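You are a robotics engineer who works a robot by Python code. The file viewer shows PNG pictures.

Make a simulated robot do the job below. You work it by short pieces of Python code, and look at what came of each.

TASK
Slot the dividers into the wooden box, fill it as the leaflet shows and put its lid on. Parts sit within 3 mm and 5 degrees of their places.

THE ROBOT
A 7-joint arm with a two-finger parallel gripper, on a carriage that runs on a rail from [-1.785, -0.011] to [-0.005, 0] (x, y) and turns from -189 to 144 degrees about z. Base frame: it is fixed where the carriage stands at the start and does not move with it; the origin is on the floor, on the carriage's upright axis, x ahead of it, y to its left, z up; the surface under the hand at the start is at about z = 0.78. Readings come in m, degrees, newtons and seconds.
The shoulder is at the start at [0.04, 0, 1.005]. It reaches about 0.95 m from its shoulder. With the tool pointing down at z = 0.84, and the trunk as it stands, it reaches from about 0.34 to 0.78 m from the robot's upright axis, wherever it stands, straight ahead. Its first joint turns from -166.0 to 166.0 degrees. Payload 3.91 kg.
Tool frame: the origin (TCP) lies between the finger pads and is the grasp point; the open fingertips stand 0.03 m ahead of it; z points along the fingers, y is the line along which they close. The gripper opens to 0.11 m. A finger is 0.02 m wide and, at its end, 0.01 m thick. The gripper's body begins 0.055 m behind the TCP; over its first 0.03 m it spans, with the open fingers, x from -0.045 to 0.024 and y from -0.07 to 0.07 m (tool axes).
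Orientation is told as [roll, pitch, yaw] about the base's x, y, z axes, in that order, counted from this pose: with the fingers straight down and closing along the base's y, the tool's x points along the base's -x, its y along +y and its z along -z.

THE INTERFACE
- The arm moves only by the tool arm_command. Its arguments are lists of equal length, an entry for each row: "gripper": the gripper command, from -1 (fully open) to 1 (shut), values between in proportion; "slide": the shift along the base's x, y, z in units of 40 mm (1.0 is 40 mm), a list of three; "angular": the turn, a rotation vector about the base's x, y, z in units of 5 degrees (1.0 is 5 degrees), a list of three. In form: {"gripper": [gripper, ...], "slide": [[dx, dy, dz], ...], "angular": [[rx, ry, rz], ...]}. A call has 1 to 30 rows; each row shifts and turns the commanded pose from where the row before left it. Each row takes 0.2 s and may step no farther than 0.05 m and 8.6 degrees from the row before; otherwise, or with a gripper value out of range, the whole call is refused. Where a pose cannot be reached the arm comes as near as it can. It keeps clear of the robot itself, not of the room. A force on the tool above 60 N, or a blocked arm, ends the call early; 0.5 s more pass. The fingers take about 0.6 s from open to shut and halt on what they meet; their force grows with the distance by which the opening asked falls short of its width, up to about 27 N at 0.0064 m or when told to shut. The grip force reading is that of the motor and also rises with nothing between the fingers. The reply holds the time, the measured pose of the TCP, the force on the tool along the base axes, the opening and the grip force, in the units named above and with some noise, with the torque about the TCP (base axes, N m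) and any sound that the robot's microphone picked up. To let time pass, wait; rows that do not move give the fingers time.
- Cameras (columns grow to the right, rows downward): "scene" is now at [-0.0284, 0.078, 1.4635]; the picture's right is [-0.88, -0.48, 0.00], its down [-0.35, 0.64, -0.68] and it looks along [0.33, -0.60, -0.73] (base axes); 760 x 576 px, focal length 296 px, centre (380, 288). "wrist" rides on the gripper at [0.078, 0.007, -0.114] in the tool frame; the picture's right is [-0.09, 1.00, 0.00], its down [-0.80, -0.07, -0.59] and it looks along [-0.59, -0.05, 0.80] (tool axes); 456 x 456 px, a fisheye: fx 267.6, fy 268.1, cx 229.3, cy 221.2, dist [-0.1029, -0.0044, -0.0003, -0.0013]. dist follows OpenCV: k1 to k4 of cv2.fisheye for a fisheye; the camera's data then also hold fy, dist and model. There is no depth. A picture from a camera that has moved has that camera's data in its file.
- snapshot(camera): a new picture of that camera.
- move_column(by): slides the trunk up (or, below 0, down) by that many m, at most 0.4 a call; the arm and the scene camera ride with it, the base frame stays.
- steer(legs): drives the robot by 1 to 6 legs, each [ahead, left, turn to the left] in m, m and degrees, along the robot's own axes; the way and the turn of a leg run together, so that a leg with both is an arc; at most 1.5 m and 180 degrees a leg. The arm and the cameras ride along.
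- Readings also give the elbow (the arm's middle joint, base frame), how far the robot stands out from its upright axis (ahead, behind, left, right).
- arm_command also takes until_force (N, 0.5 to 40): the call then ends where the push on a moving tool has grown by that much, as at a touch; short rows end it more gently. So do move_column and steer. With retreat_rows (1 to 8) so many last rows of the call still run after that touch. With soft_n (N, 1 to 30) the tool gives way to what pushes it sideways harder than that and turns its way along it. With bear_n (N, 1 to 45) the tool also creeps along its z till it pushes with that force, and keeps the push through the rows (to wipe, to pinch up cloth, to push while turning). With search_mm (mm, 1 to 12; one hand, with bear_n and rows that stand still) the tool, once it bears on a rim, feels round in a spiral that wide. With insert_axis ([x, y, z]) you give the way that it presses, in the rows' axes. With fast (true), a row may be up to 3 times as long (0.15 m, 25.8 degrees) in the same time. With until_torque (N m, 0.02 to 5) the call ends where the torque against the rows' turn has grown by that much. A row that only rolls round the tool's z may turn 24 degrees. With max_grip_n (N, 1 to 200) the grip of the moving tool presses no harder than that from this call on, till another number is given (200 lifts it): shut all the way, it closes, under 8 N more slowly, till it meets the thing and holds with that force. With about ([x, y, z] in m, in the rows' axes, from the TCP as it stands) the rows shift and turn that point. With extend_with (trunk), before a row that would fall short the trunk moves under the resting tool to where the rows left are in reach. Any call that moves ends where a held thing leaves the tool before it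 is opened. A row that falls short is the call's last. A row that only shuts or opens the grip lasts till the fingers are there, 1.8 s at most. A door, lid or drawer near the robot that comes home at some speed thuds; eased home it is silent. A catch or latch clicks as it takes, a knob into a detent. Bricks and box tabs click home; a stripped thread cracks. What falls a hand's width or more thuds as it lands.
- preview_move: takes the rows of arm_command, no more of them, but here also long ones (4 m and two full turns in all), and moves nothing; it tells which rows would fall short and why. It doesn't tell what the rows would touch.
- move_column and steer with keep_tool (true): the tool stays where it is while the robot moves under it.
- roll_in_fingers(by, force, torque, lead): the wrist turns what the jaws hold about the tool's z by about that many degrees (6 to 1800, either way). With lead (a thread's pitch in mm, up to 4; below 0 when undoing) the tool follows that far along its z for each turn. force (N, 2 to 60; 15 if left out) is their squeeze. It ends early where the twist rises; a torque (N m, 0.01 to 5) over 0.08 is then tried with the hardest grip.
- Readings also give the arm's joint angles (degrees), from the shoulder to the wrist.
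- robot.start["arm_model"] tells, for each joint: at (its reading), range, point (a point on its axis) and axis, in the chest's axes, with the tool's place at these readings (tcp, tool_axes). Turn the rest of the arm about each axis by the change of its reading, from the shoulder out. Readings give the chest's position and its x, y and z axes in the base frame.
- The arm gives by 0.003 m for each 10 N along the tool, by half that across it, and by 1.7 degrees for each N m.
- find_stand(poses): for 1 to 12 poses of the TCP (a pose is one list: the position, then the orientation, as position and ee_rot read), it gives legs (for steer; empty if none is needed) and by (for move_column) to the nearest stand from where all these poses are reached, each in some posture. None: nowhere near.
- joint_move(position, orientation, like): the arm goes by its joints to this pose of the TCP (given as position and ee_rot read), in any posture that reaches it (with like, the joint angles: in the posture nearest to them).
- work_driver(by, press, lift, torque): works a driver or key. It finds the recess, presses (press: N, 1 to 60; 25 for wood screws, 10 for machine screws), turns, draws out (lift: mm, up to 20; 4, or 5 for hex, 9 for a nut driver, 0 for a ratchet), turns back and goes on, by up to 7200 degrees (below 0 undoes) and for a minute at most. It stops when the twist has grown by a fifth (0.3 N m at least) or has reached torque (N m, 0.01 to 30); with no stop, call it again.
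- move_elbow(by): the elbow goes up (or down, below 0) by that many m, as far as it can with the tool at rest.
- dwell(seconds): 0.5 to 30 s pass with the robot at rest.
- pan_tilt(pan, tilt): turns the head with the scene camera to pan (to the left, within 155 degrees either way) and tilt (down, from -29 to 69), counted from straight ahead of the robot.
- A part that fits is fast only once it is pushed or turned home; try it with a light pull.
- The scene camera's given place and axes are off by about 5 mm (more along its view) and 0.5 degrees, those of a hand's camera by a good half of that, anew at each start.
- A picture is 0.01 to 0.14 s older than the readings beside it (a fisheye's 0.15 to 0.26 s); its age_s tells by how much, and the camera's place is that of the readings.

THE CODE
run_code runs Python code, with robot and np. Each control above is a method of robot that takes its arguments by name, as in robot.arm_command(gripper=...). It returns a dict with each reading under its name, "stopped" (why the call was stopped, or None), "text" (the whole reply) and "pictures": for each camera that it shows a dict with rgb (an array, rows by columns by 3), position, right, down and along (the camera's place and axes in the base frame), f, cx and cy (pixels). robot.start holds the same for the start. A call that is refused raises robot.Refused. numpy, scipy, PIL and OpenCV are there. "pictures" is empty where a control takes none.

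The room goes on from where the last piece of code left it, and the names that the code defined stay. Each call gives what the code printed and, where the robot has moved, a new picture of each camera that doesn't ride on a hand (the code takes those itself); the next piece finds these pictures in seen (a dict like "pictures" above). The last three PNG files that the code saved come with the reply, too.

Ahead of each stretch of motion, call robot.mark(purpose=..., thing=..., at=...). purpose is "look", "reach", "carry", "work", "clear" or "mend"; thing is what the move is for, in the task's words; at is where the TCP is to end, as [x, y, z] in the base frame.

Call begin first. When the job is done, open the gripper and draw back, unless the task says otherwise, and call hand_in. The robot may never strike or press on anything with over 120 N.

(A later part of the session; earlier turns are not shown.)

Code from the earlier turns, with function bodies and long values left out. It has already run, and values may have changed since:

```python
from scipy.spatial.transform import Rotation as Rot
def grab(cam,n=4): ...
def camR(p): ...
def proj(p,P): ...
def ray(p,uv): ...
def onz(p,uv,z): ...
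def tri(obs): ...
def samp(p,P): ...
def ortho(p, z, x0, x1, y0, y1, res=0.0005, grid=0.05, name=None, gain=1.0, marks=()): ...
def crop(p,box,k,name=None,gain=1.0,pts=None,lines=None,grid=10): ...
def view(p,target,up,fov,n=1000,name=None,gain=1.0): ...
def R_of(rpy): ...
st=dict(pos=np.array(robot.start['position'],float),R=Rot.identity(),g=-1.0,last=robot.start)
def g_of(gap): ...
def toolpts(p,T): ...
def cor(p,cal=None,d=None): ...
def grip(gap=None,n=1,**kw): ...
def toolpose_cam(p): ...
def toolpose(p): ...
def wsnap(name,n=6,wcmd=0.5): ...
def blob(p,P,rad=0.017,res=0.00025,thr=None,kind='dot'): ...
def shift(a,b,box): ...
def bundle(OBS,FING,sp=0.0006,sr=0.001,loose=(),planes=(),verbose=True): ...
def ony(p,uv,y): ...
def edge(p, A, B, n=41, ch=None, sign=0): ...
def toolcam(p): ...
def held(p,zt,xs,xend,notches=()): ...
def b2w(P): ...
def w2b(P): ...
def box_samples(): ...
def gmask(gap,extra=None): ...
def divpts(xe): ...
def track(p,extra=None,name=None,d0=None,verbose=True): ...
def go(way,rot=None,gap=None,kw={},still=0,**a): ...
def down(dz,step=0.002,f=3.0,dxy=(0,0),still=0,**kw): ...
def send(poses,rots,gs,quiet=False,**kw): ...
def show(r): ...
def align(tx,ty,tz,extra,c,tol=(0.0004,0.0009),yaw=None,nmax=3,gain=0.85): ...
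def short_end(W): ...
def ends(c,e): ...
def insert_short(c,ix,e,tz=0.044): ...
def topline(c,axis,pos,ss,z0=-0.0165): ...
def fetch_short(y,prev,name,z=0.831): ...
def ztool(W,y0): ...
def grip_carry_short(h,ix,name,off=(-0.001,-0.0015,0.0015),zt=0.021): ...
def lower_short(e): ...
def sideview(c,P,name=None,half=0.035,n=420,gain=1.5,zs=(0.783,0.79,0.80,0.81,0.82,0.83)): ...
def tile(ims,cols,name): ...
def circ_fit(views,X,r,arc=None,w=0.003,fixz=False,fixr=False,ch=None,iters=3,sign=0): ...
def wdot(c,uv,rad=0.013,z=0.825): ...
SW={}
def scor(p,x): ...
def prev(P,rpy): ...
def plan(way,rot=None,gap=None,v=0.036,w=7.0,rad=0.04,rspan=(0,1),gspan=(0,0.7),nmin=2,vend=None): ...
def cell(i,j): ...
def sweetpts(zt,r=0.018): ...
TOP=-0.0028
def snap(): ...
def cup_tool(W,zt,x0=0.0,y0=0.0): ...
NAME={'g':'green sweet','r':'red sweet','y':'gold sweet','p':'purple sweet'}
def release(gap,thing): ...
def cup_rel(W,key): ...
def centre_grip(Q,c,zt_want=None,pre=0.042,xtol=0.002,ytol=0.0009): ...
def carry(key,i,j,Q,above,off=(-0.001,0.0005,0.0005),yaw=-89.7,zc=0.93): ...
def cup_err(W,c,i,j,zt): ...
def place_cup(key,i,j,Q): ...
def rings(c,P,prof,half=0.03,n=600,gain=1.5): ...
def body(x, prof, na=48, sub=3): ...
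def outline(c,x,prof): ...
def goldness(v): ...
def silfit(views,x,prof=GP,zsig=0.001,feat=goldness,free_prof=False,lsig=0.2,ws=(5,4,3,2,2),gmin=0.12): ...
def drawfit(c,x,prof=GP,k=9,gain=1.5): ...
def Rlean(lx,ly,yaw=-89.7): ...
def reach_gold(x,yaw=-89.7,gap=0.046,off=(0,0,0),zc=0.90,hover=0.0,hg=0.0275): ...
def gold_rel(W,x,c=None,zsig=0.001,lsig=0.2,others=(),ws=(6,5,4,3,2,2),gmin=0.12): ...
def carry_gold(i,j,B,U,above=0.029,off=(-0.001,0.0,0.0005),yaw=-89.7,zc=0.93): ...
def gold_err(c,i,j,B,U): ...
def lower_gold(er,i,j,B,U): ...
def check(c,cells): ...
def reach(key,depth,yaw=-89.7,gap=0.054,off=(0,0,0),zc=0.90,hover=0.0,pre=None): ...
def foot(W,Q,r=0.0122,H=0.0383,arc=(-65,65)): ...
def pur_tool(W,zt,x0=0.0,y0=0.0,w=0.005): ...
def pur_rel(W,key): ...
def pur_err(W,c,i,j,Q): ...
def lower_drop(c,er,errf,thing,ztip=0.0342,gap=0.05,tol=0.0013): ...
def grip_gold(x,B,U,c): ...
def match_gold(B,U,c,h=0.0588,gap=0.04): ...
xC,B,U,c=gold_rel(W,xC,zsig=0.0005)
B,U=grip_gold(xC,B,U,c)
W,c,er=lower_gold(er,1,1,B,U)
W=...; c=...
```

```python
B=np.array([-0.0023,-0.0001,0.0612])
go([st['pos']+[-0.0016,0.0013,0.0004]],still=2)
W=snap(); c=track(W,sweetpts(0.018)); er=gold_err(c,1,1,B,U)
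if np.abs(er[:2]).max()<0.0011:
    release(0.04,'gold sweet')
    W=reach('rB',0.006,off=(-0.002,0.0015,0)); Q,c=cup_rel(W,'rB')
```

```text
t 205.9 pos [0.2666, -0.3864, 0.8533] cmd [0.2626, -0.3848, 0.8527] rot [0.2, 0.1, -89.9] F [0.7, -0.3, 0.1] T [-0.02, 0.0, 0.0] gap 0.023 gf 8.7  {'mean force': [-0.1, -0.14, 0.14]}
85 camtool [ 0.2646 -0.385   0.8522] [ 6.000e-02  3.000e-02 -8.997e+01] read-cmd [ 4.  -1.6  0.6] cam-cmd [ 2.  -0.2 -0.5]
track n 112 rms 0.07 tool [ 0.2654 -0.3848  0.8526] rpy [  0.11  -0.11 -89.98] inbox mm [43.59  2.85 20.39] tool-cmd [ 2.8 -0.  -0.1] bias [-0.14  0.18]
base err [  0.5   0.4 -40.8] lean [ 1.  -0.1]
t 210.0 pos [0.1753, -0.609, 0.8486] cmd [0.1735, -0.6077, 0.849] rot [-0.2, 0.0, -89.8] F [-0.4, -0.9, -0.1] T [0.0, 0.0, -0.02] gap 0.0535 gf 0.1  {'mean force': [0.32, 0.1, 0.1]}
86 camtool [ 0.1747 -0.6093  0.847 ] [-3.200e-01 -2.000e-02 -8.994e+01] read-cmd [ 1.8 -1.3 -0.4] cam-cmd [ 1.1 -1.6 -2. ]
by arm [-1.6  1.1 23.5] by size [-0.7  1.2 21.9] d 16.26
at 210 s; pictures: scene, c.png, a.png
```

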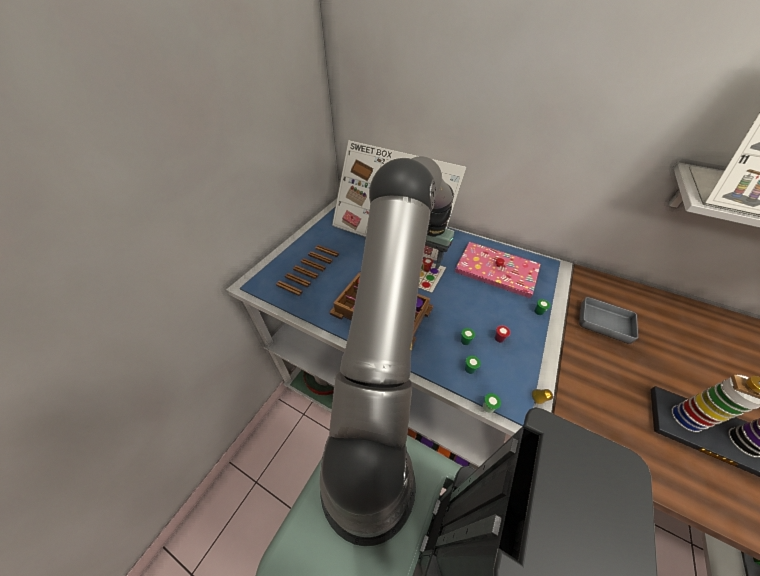

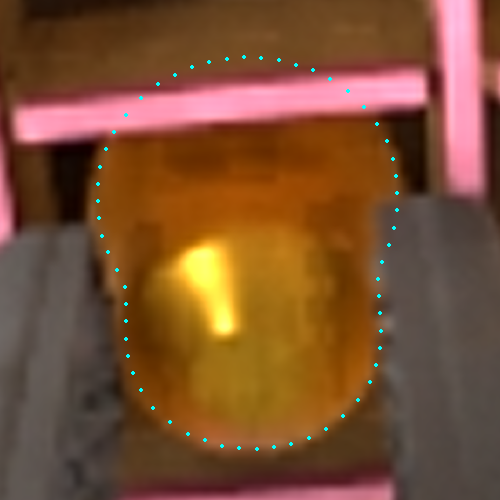

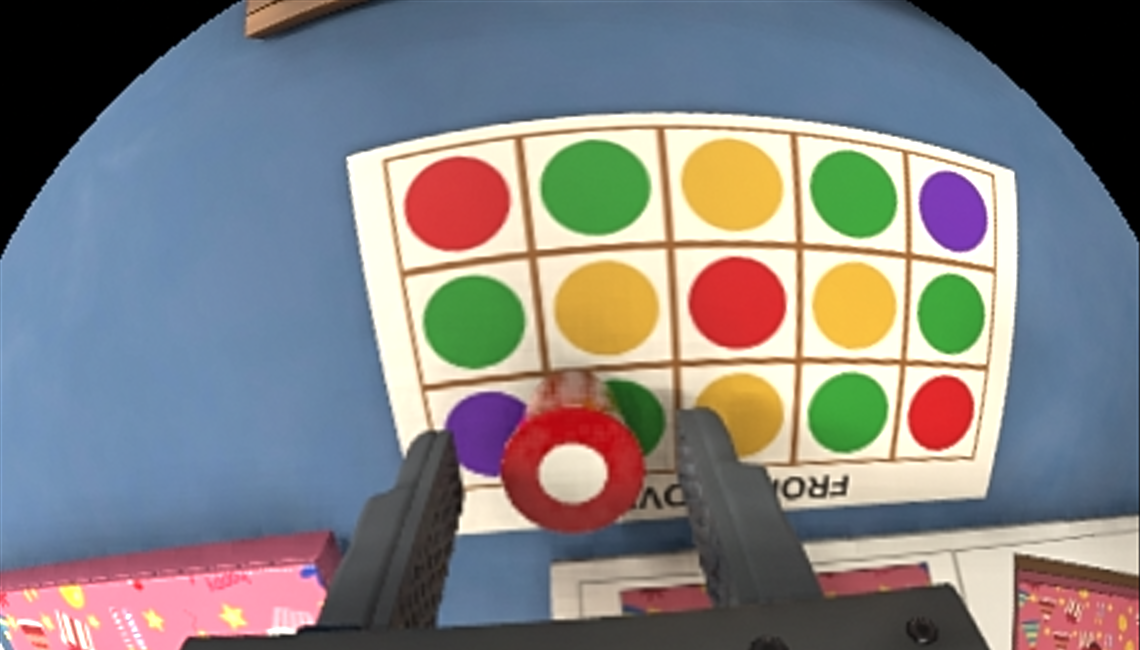

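```python
Q=centre_grip(Q,c,ytol=0.0016)
W,c=carry('rB',1,2,Q,0.007,off=(-0.0018,0.0,0.0005),yaw=-45); er=cup_err(W,c,1,2,Q[2]); Qq,_=cup_tool(W,Q[2]); foot(W,Qq)
if np.abs(er[:2]).max()<0.004:
    r=down(er[2]-TOP+0.005,step=0.003,f=2.5,dxy=-er[:2]*0.9)
    W=snap(); c=track(W,sweetpts(Q[2])); er=cup_err(W,c,1,2,Q[2]); crop(W,(0,0,456,260),3,'a.png',gain=1.4,grid=0)
```

```text
t 212.1 pos [0.1755, -0.609, 0.8485] cmd [0.1735, -0.6077, 0.849] rot [-0.2, 0.0, -89.8] F [0.2, 1.0, -0.3] T [0.03, -0.01, -0.01] gap 0.0332 gf 8.4  {'mean force': [0.22, 0.01, -0.06]}
t 216.2 pos [0.2215, -0.3886, 0.8609] cmd [0.2192, -0.3871, 0.8596] rot [0.2, 0.0, -45.2] F [-0.2, -0.3, -0.7] T [0.03, -0.01, 0.01] gap 0.0332 gf 7.6  {'mean force': [-0.24, -0.05, -0.13]}
87 camtool [ 0.2201 -0.3885  0.8593] [ 4.000e-02  3.000e-02 -4.509e+01] read-cmd [ 2.3 -1.5  1.3] cam-cmd [ 0.9 -1.4 -0.3]
track n 111 rms 0.04 tool [ 0.2202 -0.3871  0.8589] rpy [  0.07  -0.05 -45.15] inbox mm [-1.61  0.79 26.66] tool-cmd [ 1.  -0.1 -0.8] bias [0.  0.2]
in hand [-1.1 -0.2 22.7] d 16.21 err [-0.9 -0.1  3.9]
foot - top [-0.2 -0. ] fit 0.11
t 217.7 pos [0.2223, -0.3901, 0.8517] cmd [0.22, -0.387, 0.8517] rot [0.2, 0.0, -45.2] F [0.5, -0.2, 0.1] T [-0.02, 0.01, 0.02] gap 0.0332 gf 8.2 STOP stopped in row 4: the force on the tool changed by as much as was asked; th {}
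88 camtool [ 0.2211 -0.3879  0.8513] [ 1.100e-01  4.000e-02 -4.513e+01] read-cmd [ 2.3 -3.1  0. ] cam-cmd [ 1.1 -0.9 -0.4]
track n 110 rms 0.04 tool [ 0.2209 -0.387   0.851 ] rpy [ 1.000e-02 -1.400e-01 -4.516e+01] inbox mm [-0.91  0.9  18.78] tool-cmd [ 0.9 -0.  -0.7] bias [0.   0.24]
in hand [-1.1 -0.1 22.7] d 16.23 err [-0.2 -0.  -4. ]
at 218 s; pictures: scene, a.png
```

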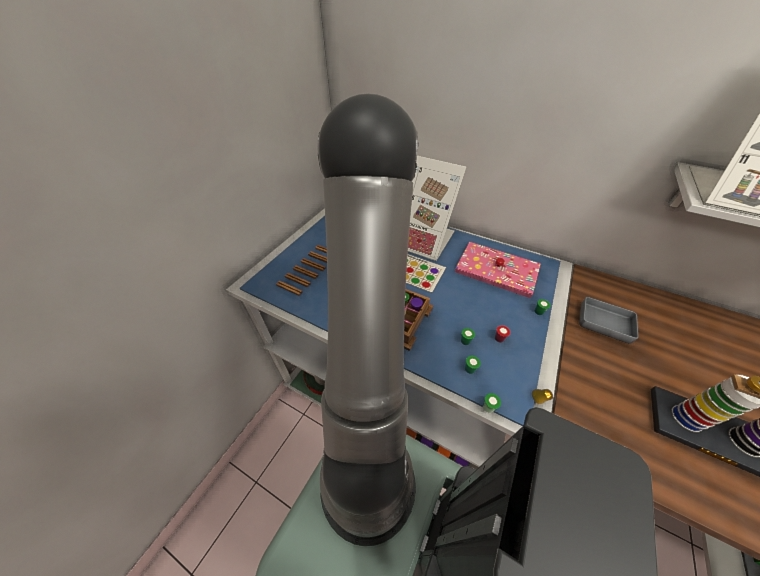

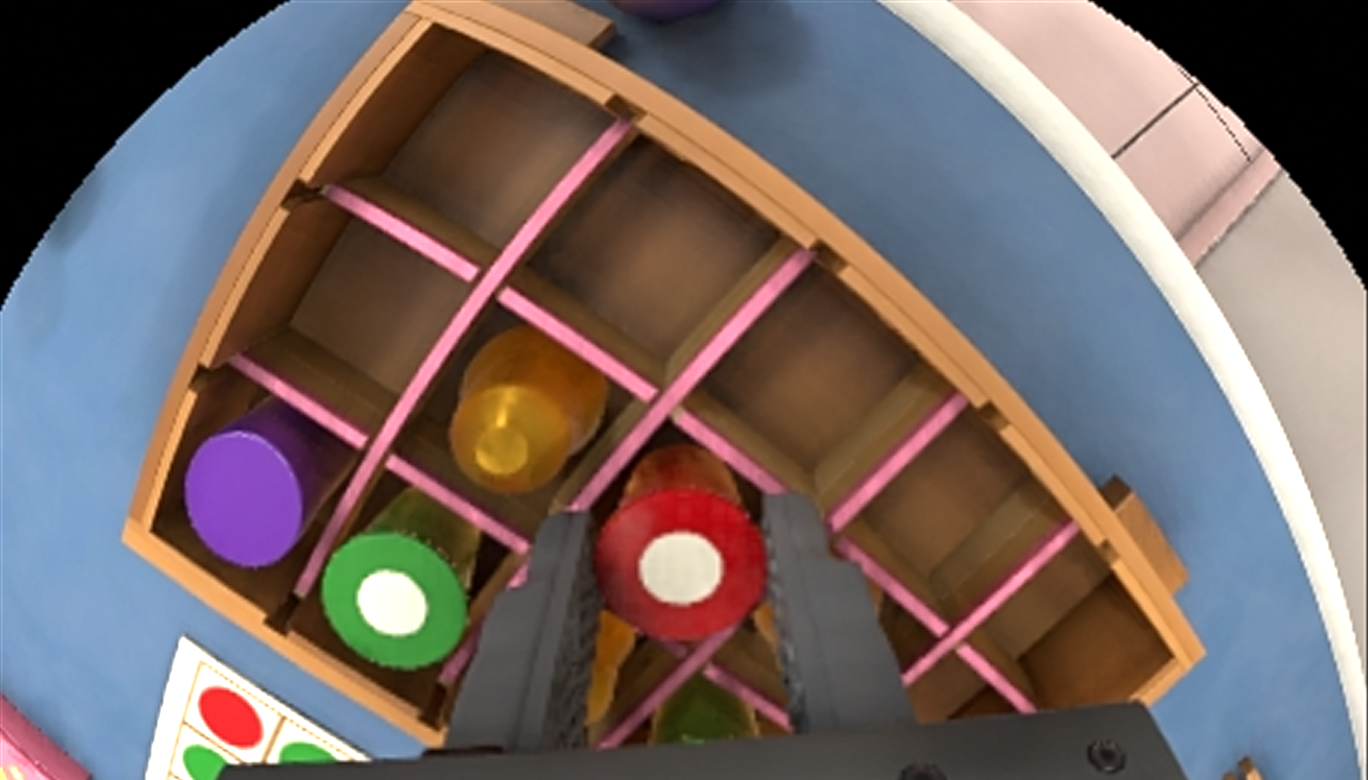

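```python
release(0.043,'red sweet')
SW['gE']=np.array([-0.1735,-0.6006,0.8245])
W=reach('gE',0.004,off=(-0.002,0.001,0)); Q,c=cup_rel(W,'gE')
```

```text
t 223.4 pos [-0.1727, -0.6029, 0.8499] cmd [-0.1755, -0.5996, 0.8505] rot [0.0, 0.2, -89.9] F [-0.1, 0.9, 0.5] T [-0.01, -0.01, -0.01] gap 0.054 gf 0.0  {'mean force': [0.11, 0.21, 0.02]}
89 camtool [-0.1727 -0.6011  0.8501] [ -0.15   0.2  -89.87] read-cmd [ 2.8 -3.3 -0.6] cam-cmd [ 2.8 -1.5 -0.4]
by arm [-2.5 -1.7 25.9] by size [-2.5 -1.7 25.8] d 16.08
at 223 s; pictures: scene, a.png
```

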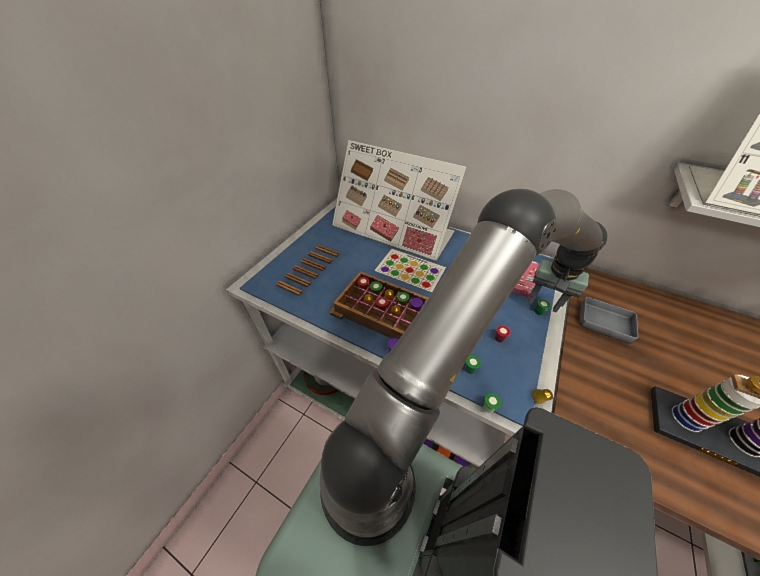

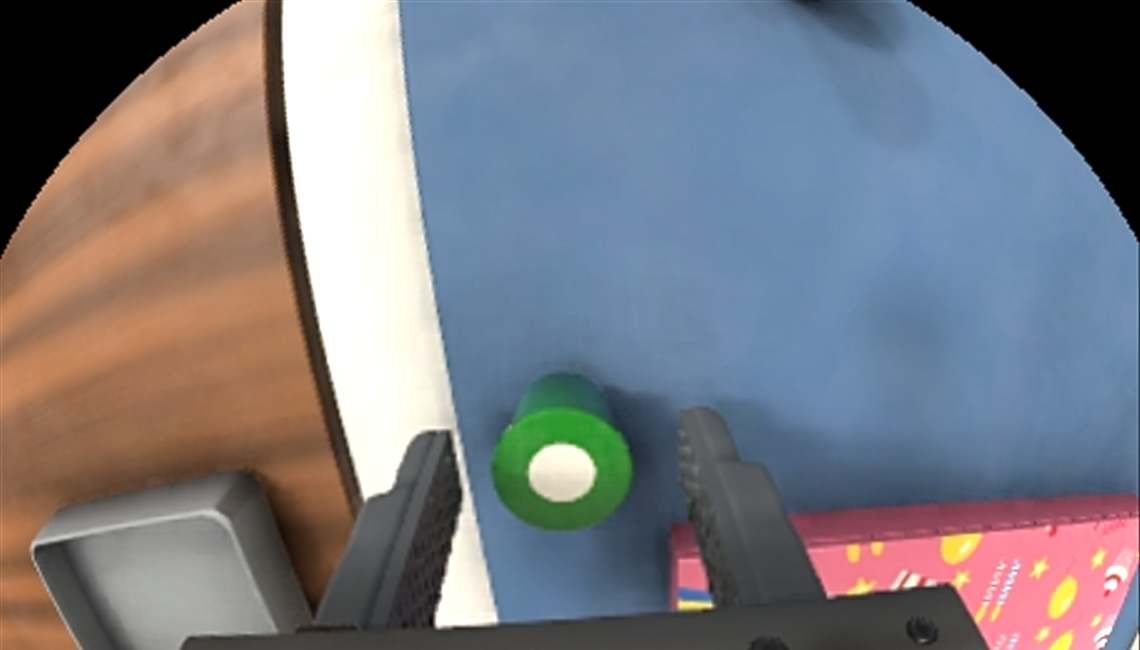

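```python
def drop_cup(key,i,j,Q,off):
    W,c=carry(key,i,j,Q,0.041-Q[2]-TOP,off=off); er=cup_err(W,c,i,j,Q[2]); Qq,_=cup_tool(W,Q[2]); f=foot(W,Qq)
    if np.abs(er[:2]).max()>0.0045 or np.abs(f[:2]-Qq[:2]).max()>0.0018: print('CHECK'); return W,c
    return lower_drop(c,er,lambda W,c:cup_err(W,c,i,j,Q[2]),NAME[key[0]],ztip=0.0338)
Q=centre_grip(Q,c,ytol=0.0012)
W,c=drop_cup('gE',1,0,Q,(-0.001,0.0008,0))
check(c,[(1,0,'g'),(1,2,'r')])
```

```text
t 225.6 pos [-0.1745, -0.6045, 0.8504] cmd [-0.177, -0.6021, 0.8505] rot [0.0, 0.2, -89.9] F [-0.3, 0.7, 0.1] T [-0.01, -0.05, 0.0] gap 0.0331 gf 8.2  {'mean force': [0.01, 0.09, -0.13]}
t 231.8 pos [0.3091, -0.3888, 0.8718] cmd [0.307, -0.3866, 0.8732] rot [0.2, 0.0, -89.5] F [-0.9, -0.4, 0.0] T [0.02, 0.02, -0.03] gap 0.033 gf 8.2  {'mean force': [-0.02, 0.2, -0.24]}
90 camtool [ 0.3076 -0.3877  0.872 ] [ 8.000e-02 -5.000e-02 -8.961e+01] read-cmd [ 2.1 -2.2 -1.4] cam-cmd [ 0.6 -1.1 -1.2]
track n 101 rms 0.08 tool [ 0.3085 -0.3868  0.8725] rpy [-3.000e-02 -4.000e-02 -8.974e+01] inbox mm [86.71  0.66 40.28] tool-cmd [ 1.5 -0.1 -0.7] bias [-0.2   0.23]
in hand [-0.1 -0.1 25.8] d 16.02 err [ 0.4  0.5 14.5]
foot - top [-0.4  0.1] fit 0.10
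t 233.1 pos [0.3083, -0.3883, 0.8665] cmd [0.307, -0.3866, 0.8667] rot [0.2, 0.2, -89.8] F [-0.2, -0.5, -0.8] T [0.01, 0.01, 0.0] gap 0.033 gf 8.4  {'mean force': [0.39, 0.17, -0.63]}
91 camtool [ 0.3071 -0.388   0.8646] [ -0.     0.15 -89.69] read-cmd [ 1.3 -1.7 -0.2] cam-cmd [ 0.1 -1.4 -2.1]
track n 98 rms 0.08 tool [ 0.3078 -0.3872  0.865 ] rpy [ -0.18   0.16 -89.77] inbox mm [86.01  0.25 32.78] tool-cmd [ 0.8 -0.6 -1.7] bias [-0.21  0.18]
in hand [-0.1 -0.1 25.8] d 16.0 err [-0.4  0.2  7. ]
92 camtool [ 0.3071 -0.388   0.8645] [-1.000e-02  1.500e-01 -8.969e+01] read-cmd [ 1.3 -1.8 -0.2] cam-cmd [ 0.1 -1.4 -2.2]
track n 104 rms 0.10 tool [ 0.3078 -0.3871  0.865 ] rpy [ -0.15   0.16 -89.77] inbox mm [86.01  0.31 32.78] tool-cmd [ 0.8 -0.5 -1.7] bias [-0.19  0.16]
cell 1 0 g [-0.2  0.6] dia 15.9 fit 0.04
cell 1 2 r [0.5 0.6] dia 16.1 fit 0.08
at 234 s; pictures: scene, a.png
```

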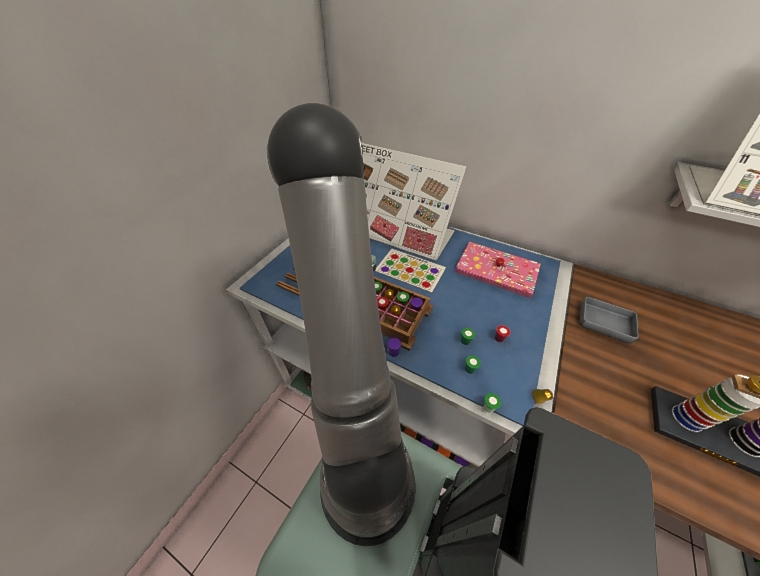

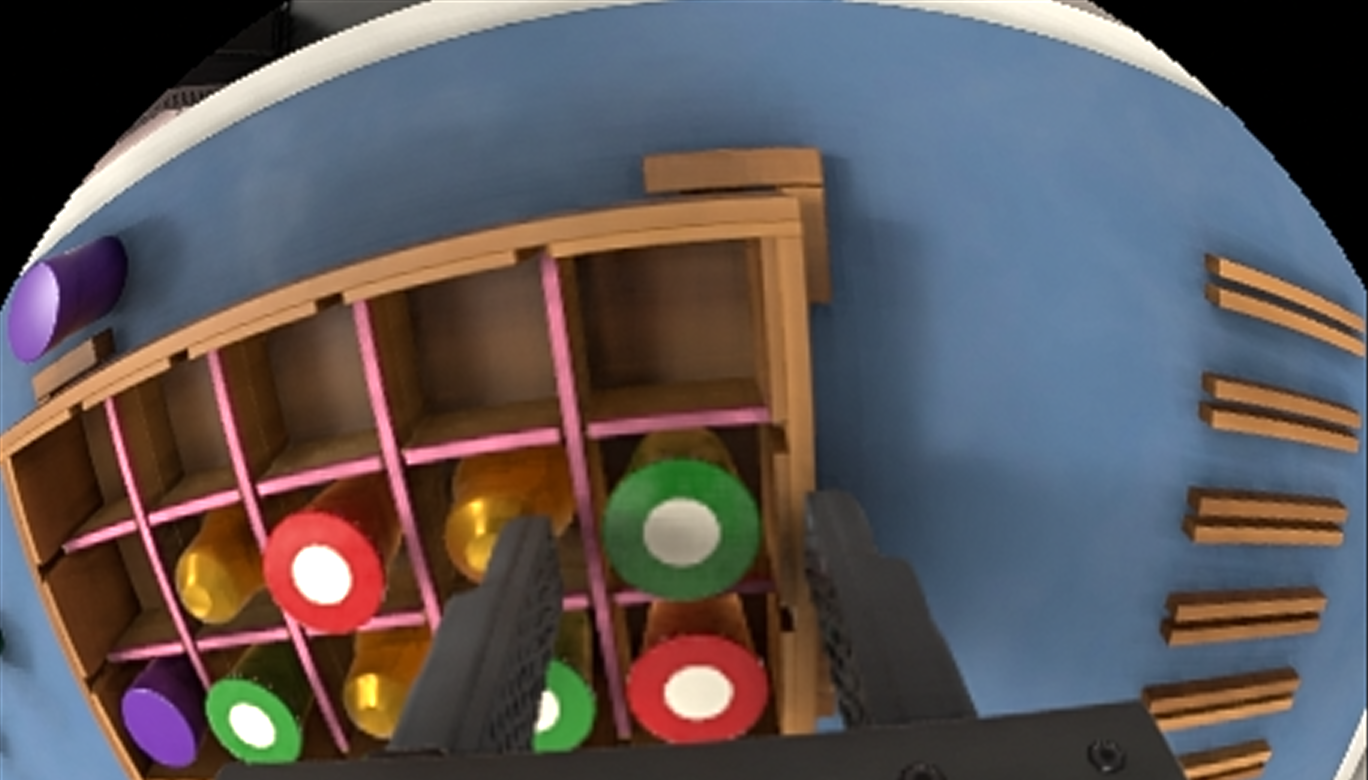

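```python
SW['gA']=np.array([-0.0188,-0.4035,0.8245])
W=reach('gA',0.004,off=(-0.002,0.0005,0),zc=0.892); Q,c=cup_rel(W,'gA')
if np.abs(Q[:2]).max()<0.007 and abs(Q[2]-0.026)<0.004:
    Q=centre_grip(Q,c,ytol=0.0012,zt_want=0.0258)
    W,c=drop_cup('gA',1,4,Q,(-0.0022,0.0,0))
    check(c,[(1,4,'g'),(1,2,'r'),(1,0,'g')])
```

```text
t 238.0 pos [-0.0201, -0.4043, 0.8479] cmd [-0.0208, -0.403, 0.8505] rot [-0.1, 0.0, -90.1] F [0.4, 0.2, -0.4] T [-0.03, 0.01, 0.0] gap 0.0546 gf 0.0  {'mean force': [-0.24, 0.04, 0.54]}
93 camtool [-0.02   -0.4038  0.8472] [-1.600e-01 -8.000e-02 -9.002e+01] read-cmd [ 0.7 -1.3 -2.6] cam-cmd [ 0.8 -0.8 -3.3]
by arm [-2.1  0.4 24.7] by size [-2.4  0.4 25.2] d 16.01
t 240.2 pos [-0.0193, -0.4059, 0.8478] cmd [-0.0208, -0.4053, 0.8505] rot [-0.1, 0.0, -90.1] F [-0.4, 0.2, 0.0] T [0.0, 0.0, 0.01] gap 0.033 gf 7.8  {'mean force': [0.09, 0.03, 0.15]}
t 243.4 pos [0.1359, -0.3919, 0.8725] cmd [0.1334, -0.3884, 0.8732] rot [0.1, 0.0, -89.7] F [-0.7, -0.6, -0.5] T [0.02, 0.01, 0.01] gap 0.033 gf 8.0  {'mean force': [-0.26, 0.16, 0.14]}
94 camtool [ 0.1374 -0.3899  0.8719] [ 0.000e+00  1.000e-02 -8.954e+01] read-cmd [ 2.5 -3.5 -0.7] cam-cmd [ 4.  -1.6 -1.3]
track n 104 rms 0.06 tool [ 0.1354 -0.3897  0.8718] rpy [ 6.000e-02 -2.000e-02 -8.974e+01] inbox mm [-86.43  -1.31  39.55] tool-cmd [ 2.  -1.3 -1.4] bias [-0.14  0.22]
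in hand [ 0.3 -0.1 24.9] d 16.08 err [-0.3 -1.1 14.6]
foot - top [-0.3 -0. ] fit 0.12
t 244.4 pos [0.1367, -0.3909, 0.8684] cmd [0.1337, -0.3874, 0.8674] rot [0.1, 0.0, -89.7] F [-0.4, 0.7, -0.3] T [-0.03, 0.0, -0.03] gap 0.033 gf 7.9  {'mean force': [-0.22, -0.46, -0.16]}
95 camtool [ 0.1361 -0.3905  0.8666] [-7.000e-02 -2.000e-02 -8.955e+01] read-cmd [ 3.  -3.5  1. ] cam-cmd [ 2.4 -3.1 -0.8]
track n 94 rms 0.08 tool [ 0.1347 -0.3886  0.8667] rpy [ 2.000e-02 -2.000e-02 -8.971e+01] inbox mm [-87.06  -0.21  34.45] tool-cmd [ 1.1 -1.2 -0.8] bias [-0.19  0.21]
in hand [ 0.3 -0.1 24.9] d 16.09 err [-1.   0.   9.5]
96 camtool [ 0.1361 -0.3905  0.8667] [-7.000e-02 -2.000e-02 -8.955e+01] read-cmd [ 3.  -3.5  1. ] cam-cmd [ 2.4 -3.1 -0.7]
track n 102 rms 0.08 tool [ 0.1348 -0.3886  0.8667] rpy [ 2.000e-02 -2.000e-02 -8.971e+01] inbox mm [-87.01  -0.25  34.53] tool-cmd [ 1.1 -1.2 -0.7] bias [-0.16  0.23]
cell 1 4 g [-0.8  0.4] dia 16.0 fit 0.04
cell 1 2 r [-0.6  0.6] dia 16.1 fit 0.06
cell 1 0 g [-1.   0.4] dia 16.1 fit 0.05
at 245 s; pictures: scene, a.png
```

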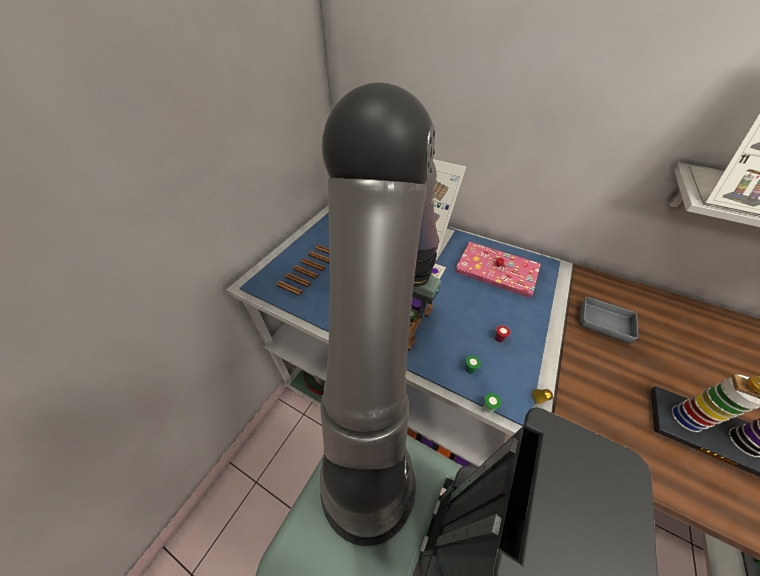

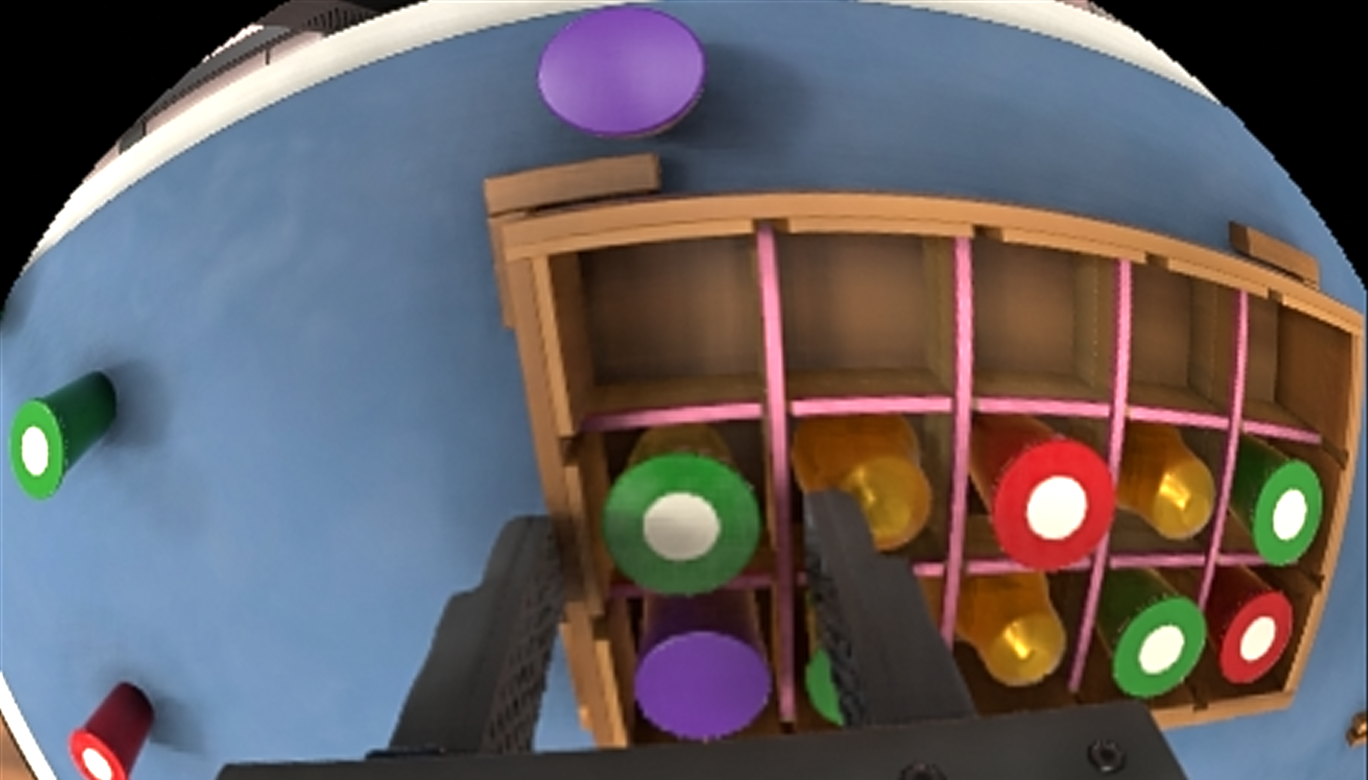

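```python
xD=np.array([-0.2127,-0.3404,0.7856,np.tan(np.radians(-23)),0])
t=prev([-0.238,-0.34,0.84],Rlean(xD[3],0)[0].as_euler('xyz',degrees=True)); print(t)
if 'every row' in t:
    W=reach_gold(xD,off=(-0.0022,0.001,0.0),hg=0.029,gap=0.05,zc=0.90); crop(W,(0,0,456,260),2.5,'a.png',gain=1.3,grid=0)
    xD,B,U,c=gold_rel(W,xD,zsig=0.0005)
```

```text
every row is in reach
t 249.3 pos [-0.2371, -0.3422, 0.8398] cmd [-0.238, -0.3394, 0.8399] rot [22.7, -0.2, -89.6] F [0.4, 0.6, 0.4] T [0.0, -0.03, 0.04] gap 0.0502 gf 0.2  {'mean force': [-0.2, 0.06, 0.11]}
97 camtool [-0.236  -0.3403  0.8386] [ 22.59  -0.   -89.68] read-cmd [ 0.9 -2.8 -0.1] cam-cmd [ 1.9 -0.9 -1.3]
base [-211.6 -341.4  785.5] lean deg [-26.8  -0.2] n 58 med px 0.11 
tool frame: base [-1.4  2.3 59.7] shoulder [-1.5  1.  28.7] lean [-0.1 -2.4]
at 249 s; pictures: scene, a.png, b.png
```

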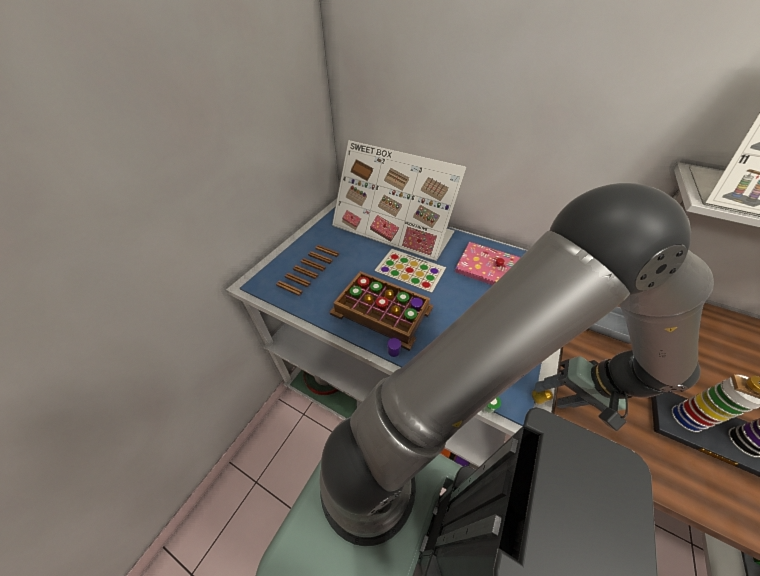

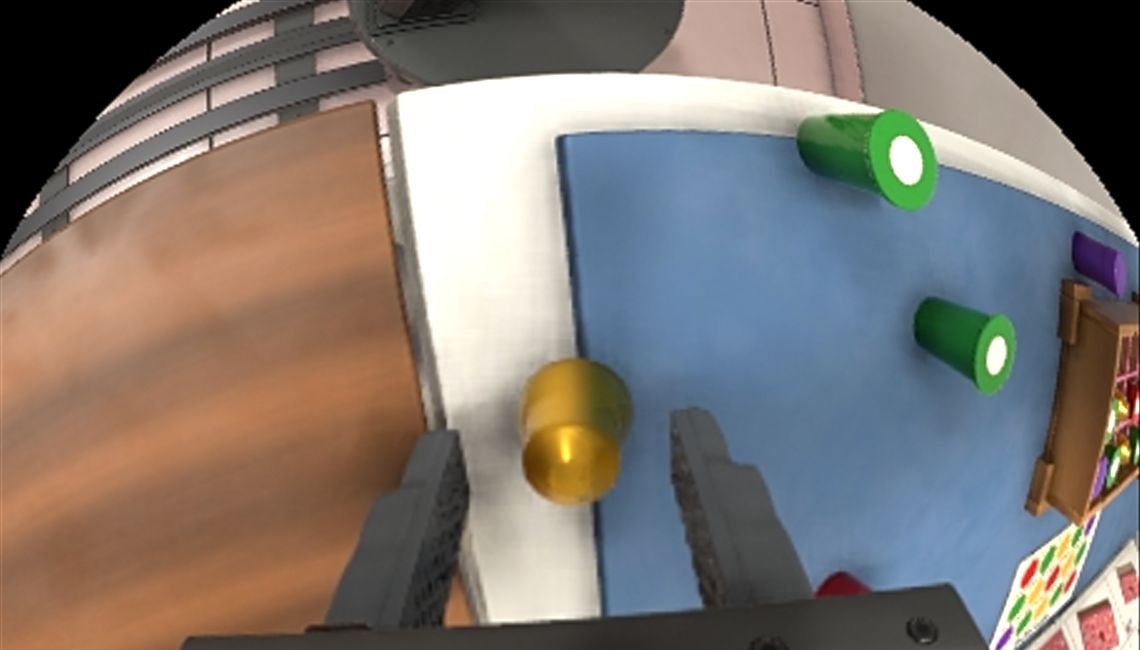

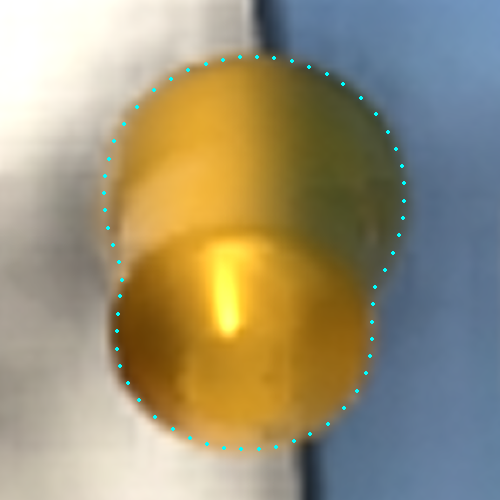

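```python
d=c['Rt']@(B+U*0.0583); ax=np.cross([0,0,-1.],U); ax[1]=0
go([st['pos']+d],rot=Rot.from_rotvec(c['Rt']@ax)*st['R'],gap=0.036,w=3)
grip(max_grip_n=10)
W=snap(); x_,B,U,c=gold_rel(W,xD,ws=(4,3,2,2),zsig=0.0005)
W,c,er=carry_gold(2,2,B,U,off=(-0.0015,0.0,0.0015))
```

```text
t 250.2 pos [-0.2353, -0.3422, 0.8386] cmd [-0.2375, -0.3409, 0.8385] rot [25.4, -0.2, -89.8] F [0.5, 0.2, 0.1] T [-0.03, -0.03, 0.0] gap 0.0399 gf 0.0  {}
t 251.9 pos [-0.2355, -0.342, 0.8384] cmd [-0.2375, -0.3409, 0.8385] rot [25.4, 0.0, -89.6] F [-0.7, -0.1, 0.8] T [0.01, -0.05, 0.03] gap 0.0241 gf 8.2  {'mean force': [-0.1, -0.04, 0.16]}
98 camtool [-0.2351 -0.3429  0.8389] [ 2.525e+01 -7.000e-02 -8.966e+01] read-cmd [ 2.  -1.1 -0.1] cam-cmd [ 2.5 -2.   0.4]
base [-211.2 -341.7  785.6] lean deg [-25.4  -1.1] n 41 med px 0.10 
tool frame: base [-0.4 -0.4 58.6] shoulder [-0.9  0.4 27.6] lean [-0.9  1.4]
t 256.8 pos [0.2217, -0.3469, 0.8791] cmd [0.219, -0.3435, 0.88] rot [1.6, -1.0, -89.6] F [0.6, -0.5, 0.1] T [0.0, -0.01, -0.04] gap 0.0237 gf 8.2  {'mean force': [0.09, -0.23, -0.51]}
99 camtool [ 0.2211 -0.3453  0.8794] [  1.43  -1.01 -89.69] read-cmd [ 2.7 -3.4 -0.9] cam-cmd [ 2.1 -1.9 -0.6]
track n 96 rms 0.06 tool [ 0.2205 -0.3447  0.8796] rpy [  1.5   -1.01 -89.75] inbox mm [-1.04 43.18 47.36] tool-cmd [ 1.5 -1.3 -0.4] bias [-0.07  0.17]
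base err [  0.1  -1.4 -11.2] lean [-0.1  0.1]
at 257 s; pictures: scene, b.png, a.png, c.png
```

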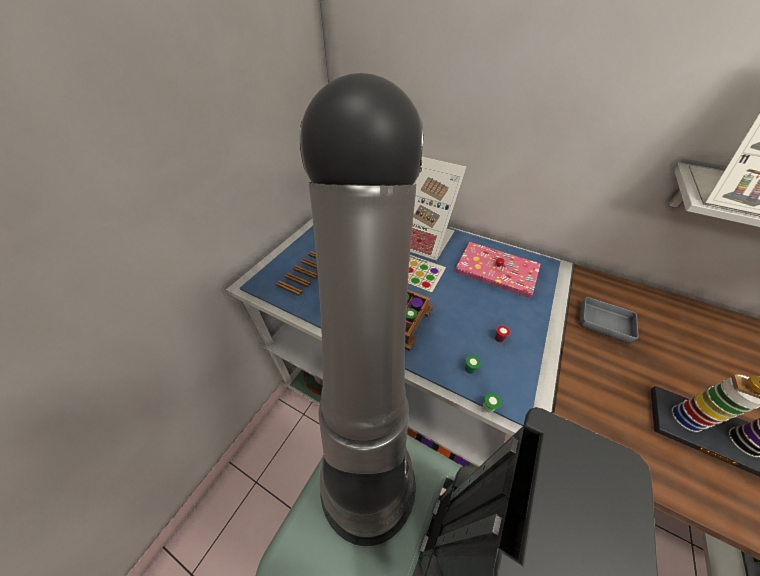

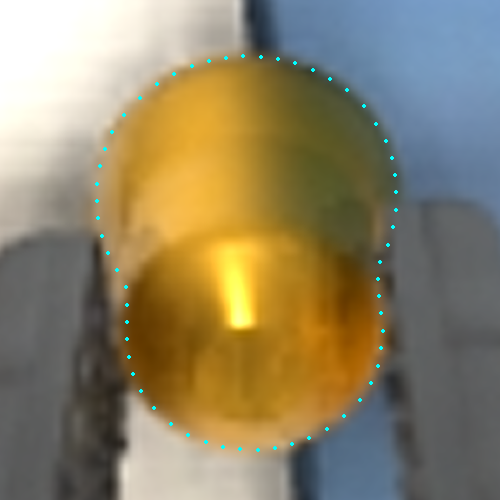

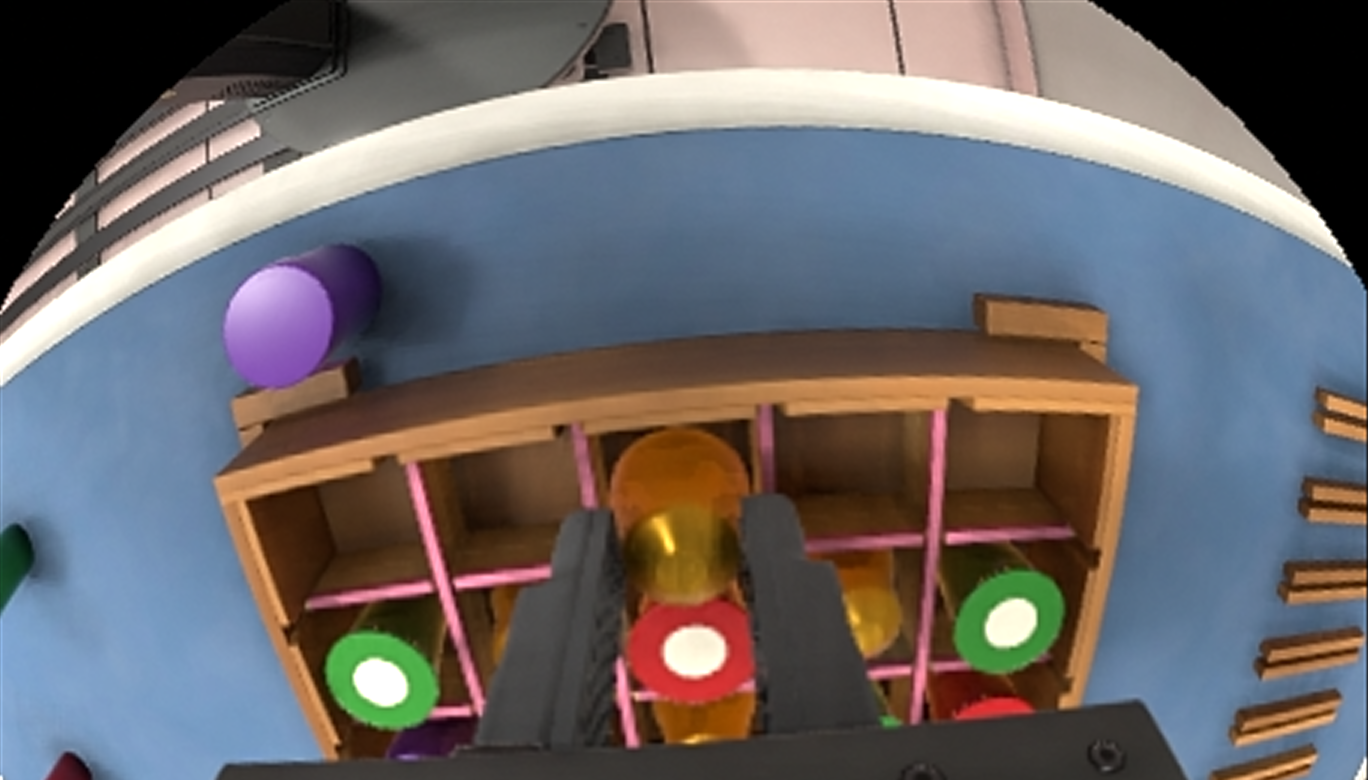

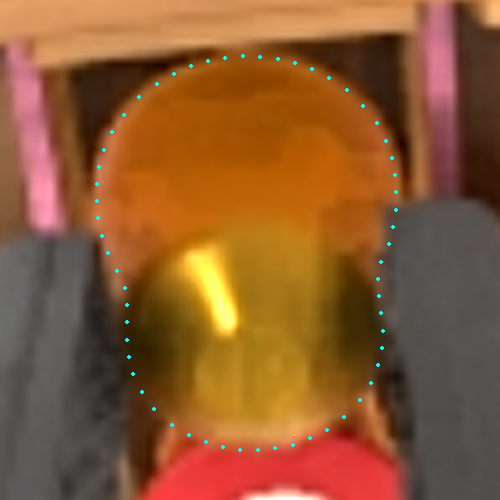

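```python
W,c,er=lower_gold(er,2,2,B,U)
```

```text
t 259.2 pos [0.2227, -0.3441, 0.8509] cmd [0.2189, -0.3422, 0.8509] rot [1.6, -1.0, -89.6] F [-0.1, -0.6, 0.9] T [0.01, -0.01, 0.01] gap 0.0237 gf 8.0 STOP stopped in row 9: the force on the tool changed by as much as was asked; th {}
100 camtool [ 0.2216 -0.3438  0.8499] [  1.53  -1.02 -89.6 ] read-cmd [ 3.8 -1.9  0. ] cam-cmd [ 2.7 -1.6 -1. ]
track n 71 rms 0.06 tool [ 0.2214 -0.3423  0.8504] rpy [  1.55  -1.01 -89.7 ] inbox mm [-0.17 45.59 18.19] tool-cmd [ 2.4 -0.1 -0.5] bias [-0.08  0.21]
base err [  1.    1.1 -40.4] lean [-0.1  0.1]
at 259 s; pictures: scene, c.png, a.png
```

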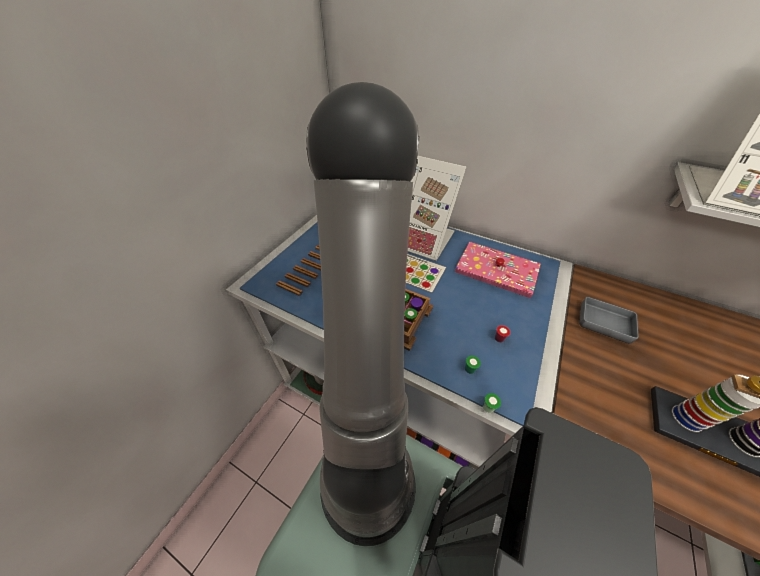

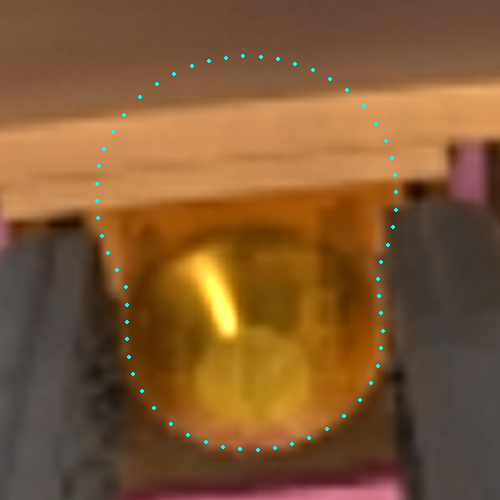

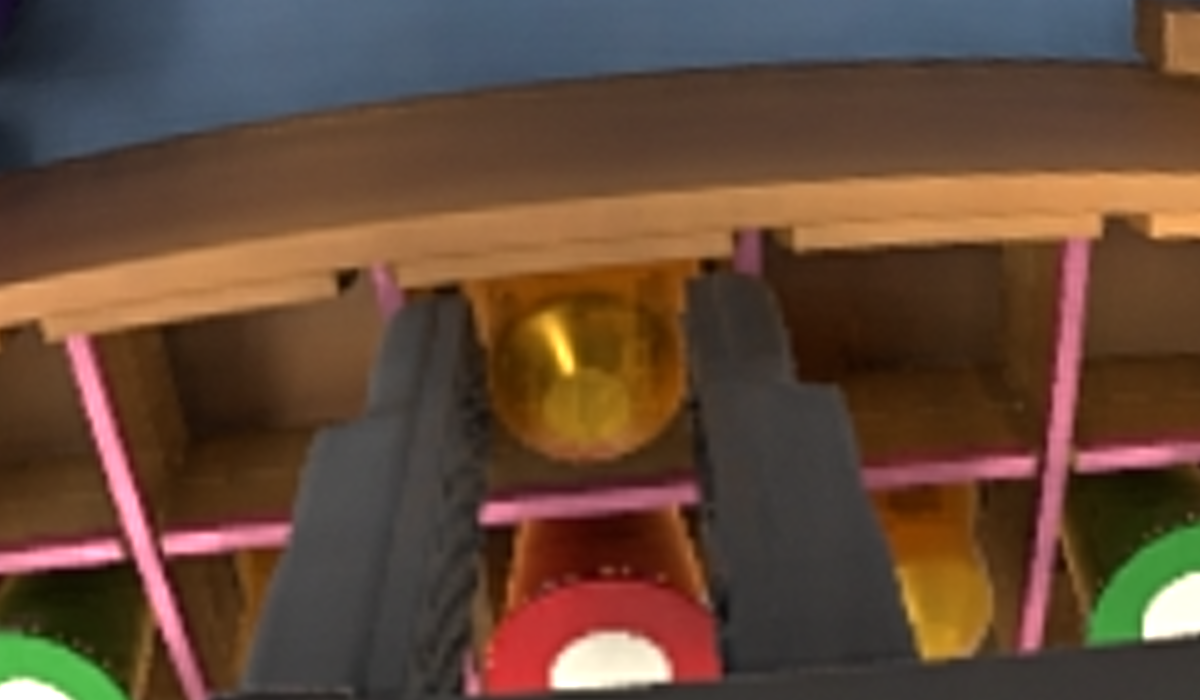

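```python
release(0.04,'gold sweet')
def drop_cup(key,i,j,Q,off,ztip=0.0338,gap=0.05):
    W,c=carry(key,i,j,Q,ztip+0.007-Q[2]-TOP,off=off); er=cup_err(W,c,i,j,Q[2])
    if np.abs(er[:2]).max()>0.0045: print('CHECK'); return W,c
    return lower_drop(c,er,lambda W,c:cup_err(W,c,i,j,Q[2]),NAME[key[0]],ztip=ztip,gap=gap)
SW['gB']=np.array([-0.0527,-0.3322,0.8245])
W=reach('gB',0.004,off=(-0.0012,0.0,0.001),zc=0.897); Q,c=cup_rel(W,'gB'); Qq,_=cup_tool(W,Q[2],Q[0],Q[1]); foot(W,Qq)
if np.abs(Q[:2]).max()<0.007 and abs(Q[2]-0.026)<0.004:
    Q=centre_grip(Q,c,ytol=0.0012,zt_want=0.0258)
    W,c=drop_cup('gB',2,1,Q,(-0.0015,0.0005,0.0005),ztip=0.0295,gap=0.043)
    check(c,[(2,1,'g')])
```

```text
t 263.4 pos [-0.0514, -0.3346, 0.8505] cmd [-0.0539, -0.3322, 0.8515] rot [0.0, 0.0, -89.6] F [0.5, -0.4, 0.2] T [-0.03, 0.01, 0.01] gap 0.0532 gf 0.0  {'mean force': [0.32, -0.2, -0.06]}
101 camtool [-0.0524 -0.3321  0.8503] [-4.000e-02  8.000e-02 -8.952e+01] read-cmd [ 2.5 -2.4 -1. ] cam-cmd [ 1.5  0.1 -1.2]
by arm [ 0.7 -1.8 26.6] by size [ 0.6 -1.8 26.7] d 16.06
foot - top [-0.4 -0. ] fit 0.07
t 265.8 pos [-0.053, -0.3353, 0.8507] cmd [-0.0556, -0.3322, 0.8515] rot [0.0, 0.0, -89.6] F [-1.2, -1.3, 0.1] T [0.01, 0.0, -0.01] gap 0.0331 gf 8.3  {'mean force': [-0.02, 0.32, -0.05]}
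t 270.0 pos [0.2657, -0.345, 0.869] cmd [0.2632, -0.3447, 0.8692] rot [-0.2, 0.0, -89.7] F [0.0, 0.7, 0.3] T [0.02, -0.01, 0.0] gap 0.0331 gf 7.6  {'mean force': [-0.17, 0.32, 0.17]}
102 camtool [ 0.2655 -0.3454  0.8672] [-1.40e-01 -1.00e-02 -8.97e+01] read-cmd [ 2.5 -0.3 -0.2] cam-cmd [ 2.4 -0.6 -2. ]
track n 79 rms 0.07 tool [ 0.2646 -0.3437  0.868 ] rpy [-1.800e-01 -1.000e-02 -8.982e+01] inbox mm [43.07 44.02 35.82] tool-cmd [ 1.5  1.1 -1.2] bias [-0.08  0.21]
in hand [ 1.6 -0.1 26.7] d 16.0 err [-0.2  2.5  9.2]
t 271.0 pos [0.2651, -0.3487, 0.8626] cmd [0.2633, -0.347, 0.8629] rot [-0.1, 0.0, -89.7] F [-0.1, 0.0, -0.7] T [-0.01, 0.0, -0.01] gap 0.0331 gf 7.7  {'mean force': [0.19, 0.36, -0.32]}
103 camtool [ 0.2648 -0.3474  0.8622] [ -0.14  -0.   -89.77] read-cmd [ 1.8 -1.7 -0.3] cam-cmd [ 1.5 -0.4 -0.7]
track n 80 rms 0.05 tool [ 0.265  -0.3461  0.8632] rpy [-1.900e-01 -1.000e-02 -8.984e+01] inbox mm [43.38 41.55 31.04] tool-cmd [1.6 0.9 0.4] bias [-0.06  0.17]
in hand [ 1.6 -0.1 26.7] d 16.0 err [0.1 0.  4.4]
104 camtool [ 0.2646 -0.3467  0.8617] [-1.700e-01  7.000e-02 -8.979e+01] read-cmd [ 2.7 -0.4 -0.9] cam-cmd [ 1.3  0.3 -1.2]
track n 87 rms 0.06 tool [ 0.2646 -0.3455  0.8629] rpy [-1.600e-01  3.000e-02 -8.984e+01] inbox mm [42.97 42.13 30.72] tool-cmd [1.2 1.5 0. ] bias [-0.08  0.25]
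cell 2 1 g [ 0.  -0.2] dia 16.0 fit 0.05
at 272 s; pictures: scene, a.png
```

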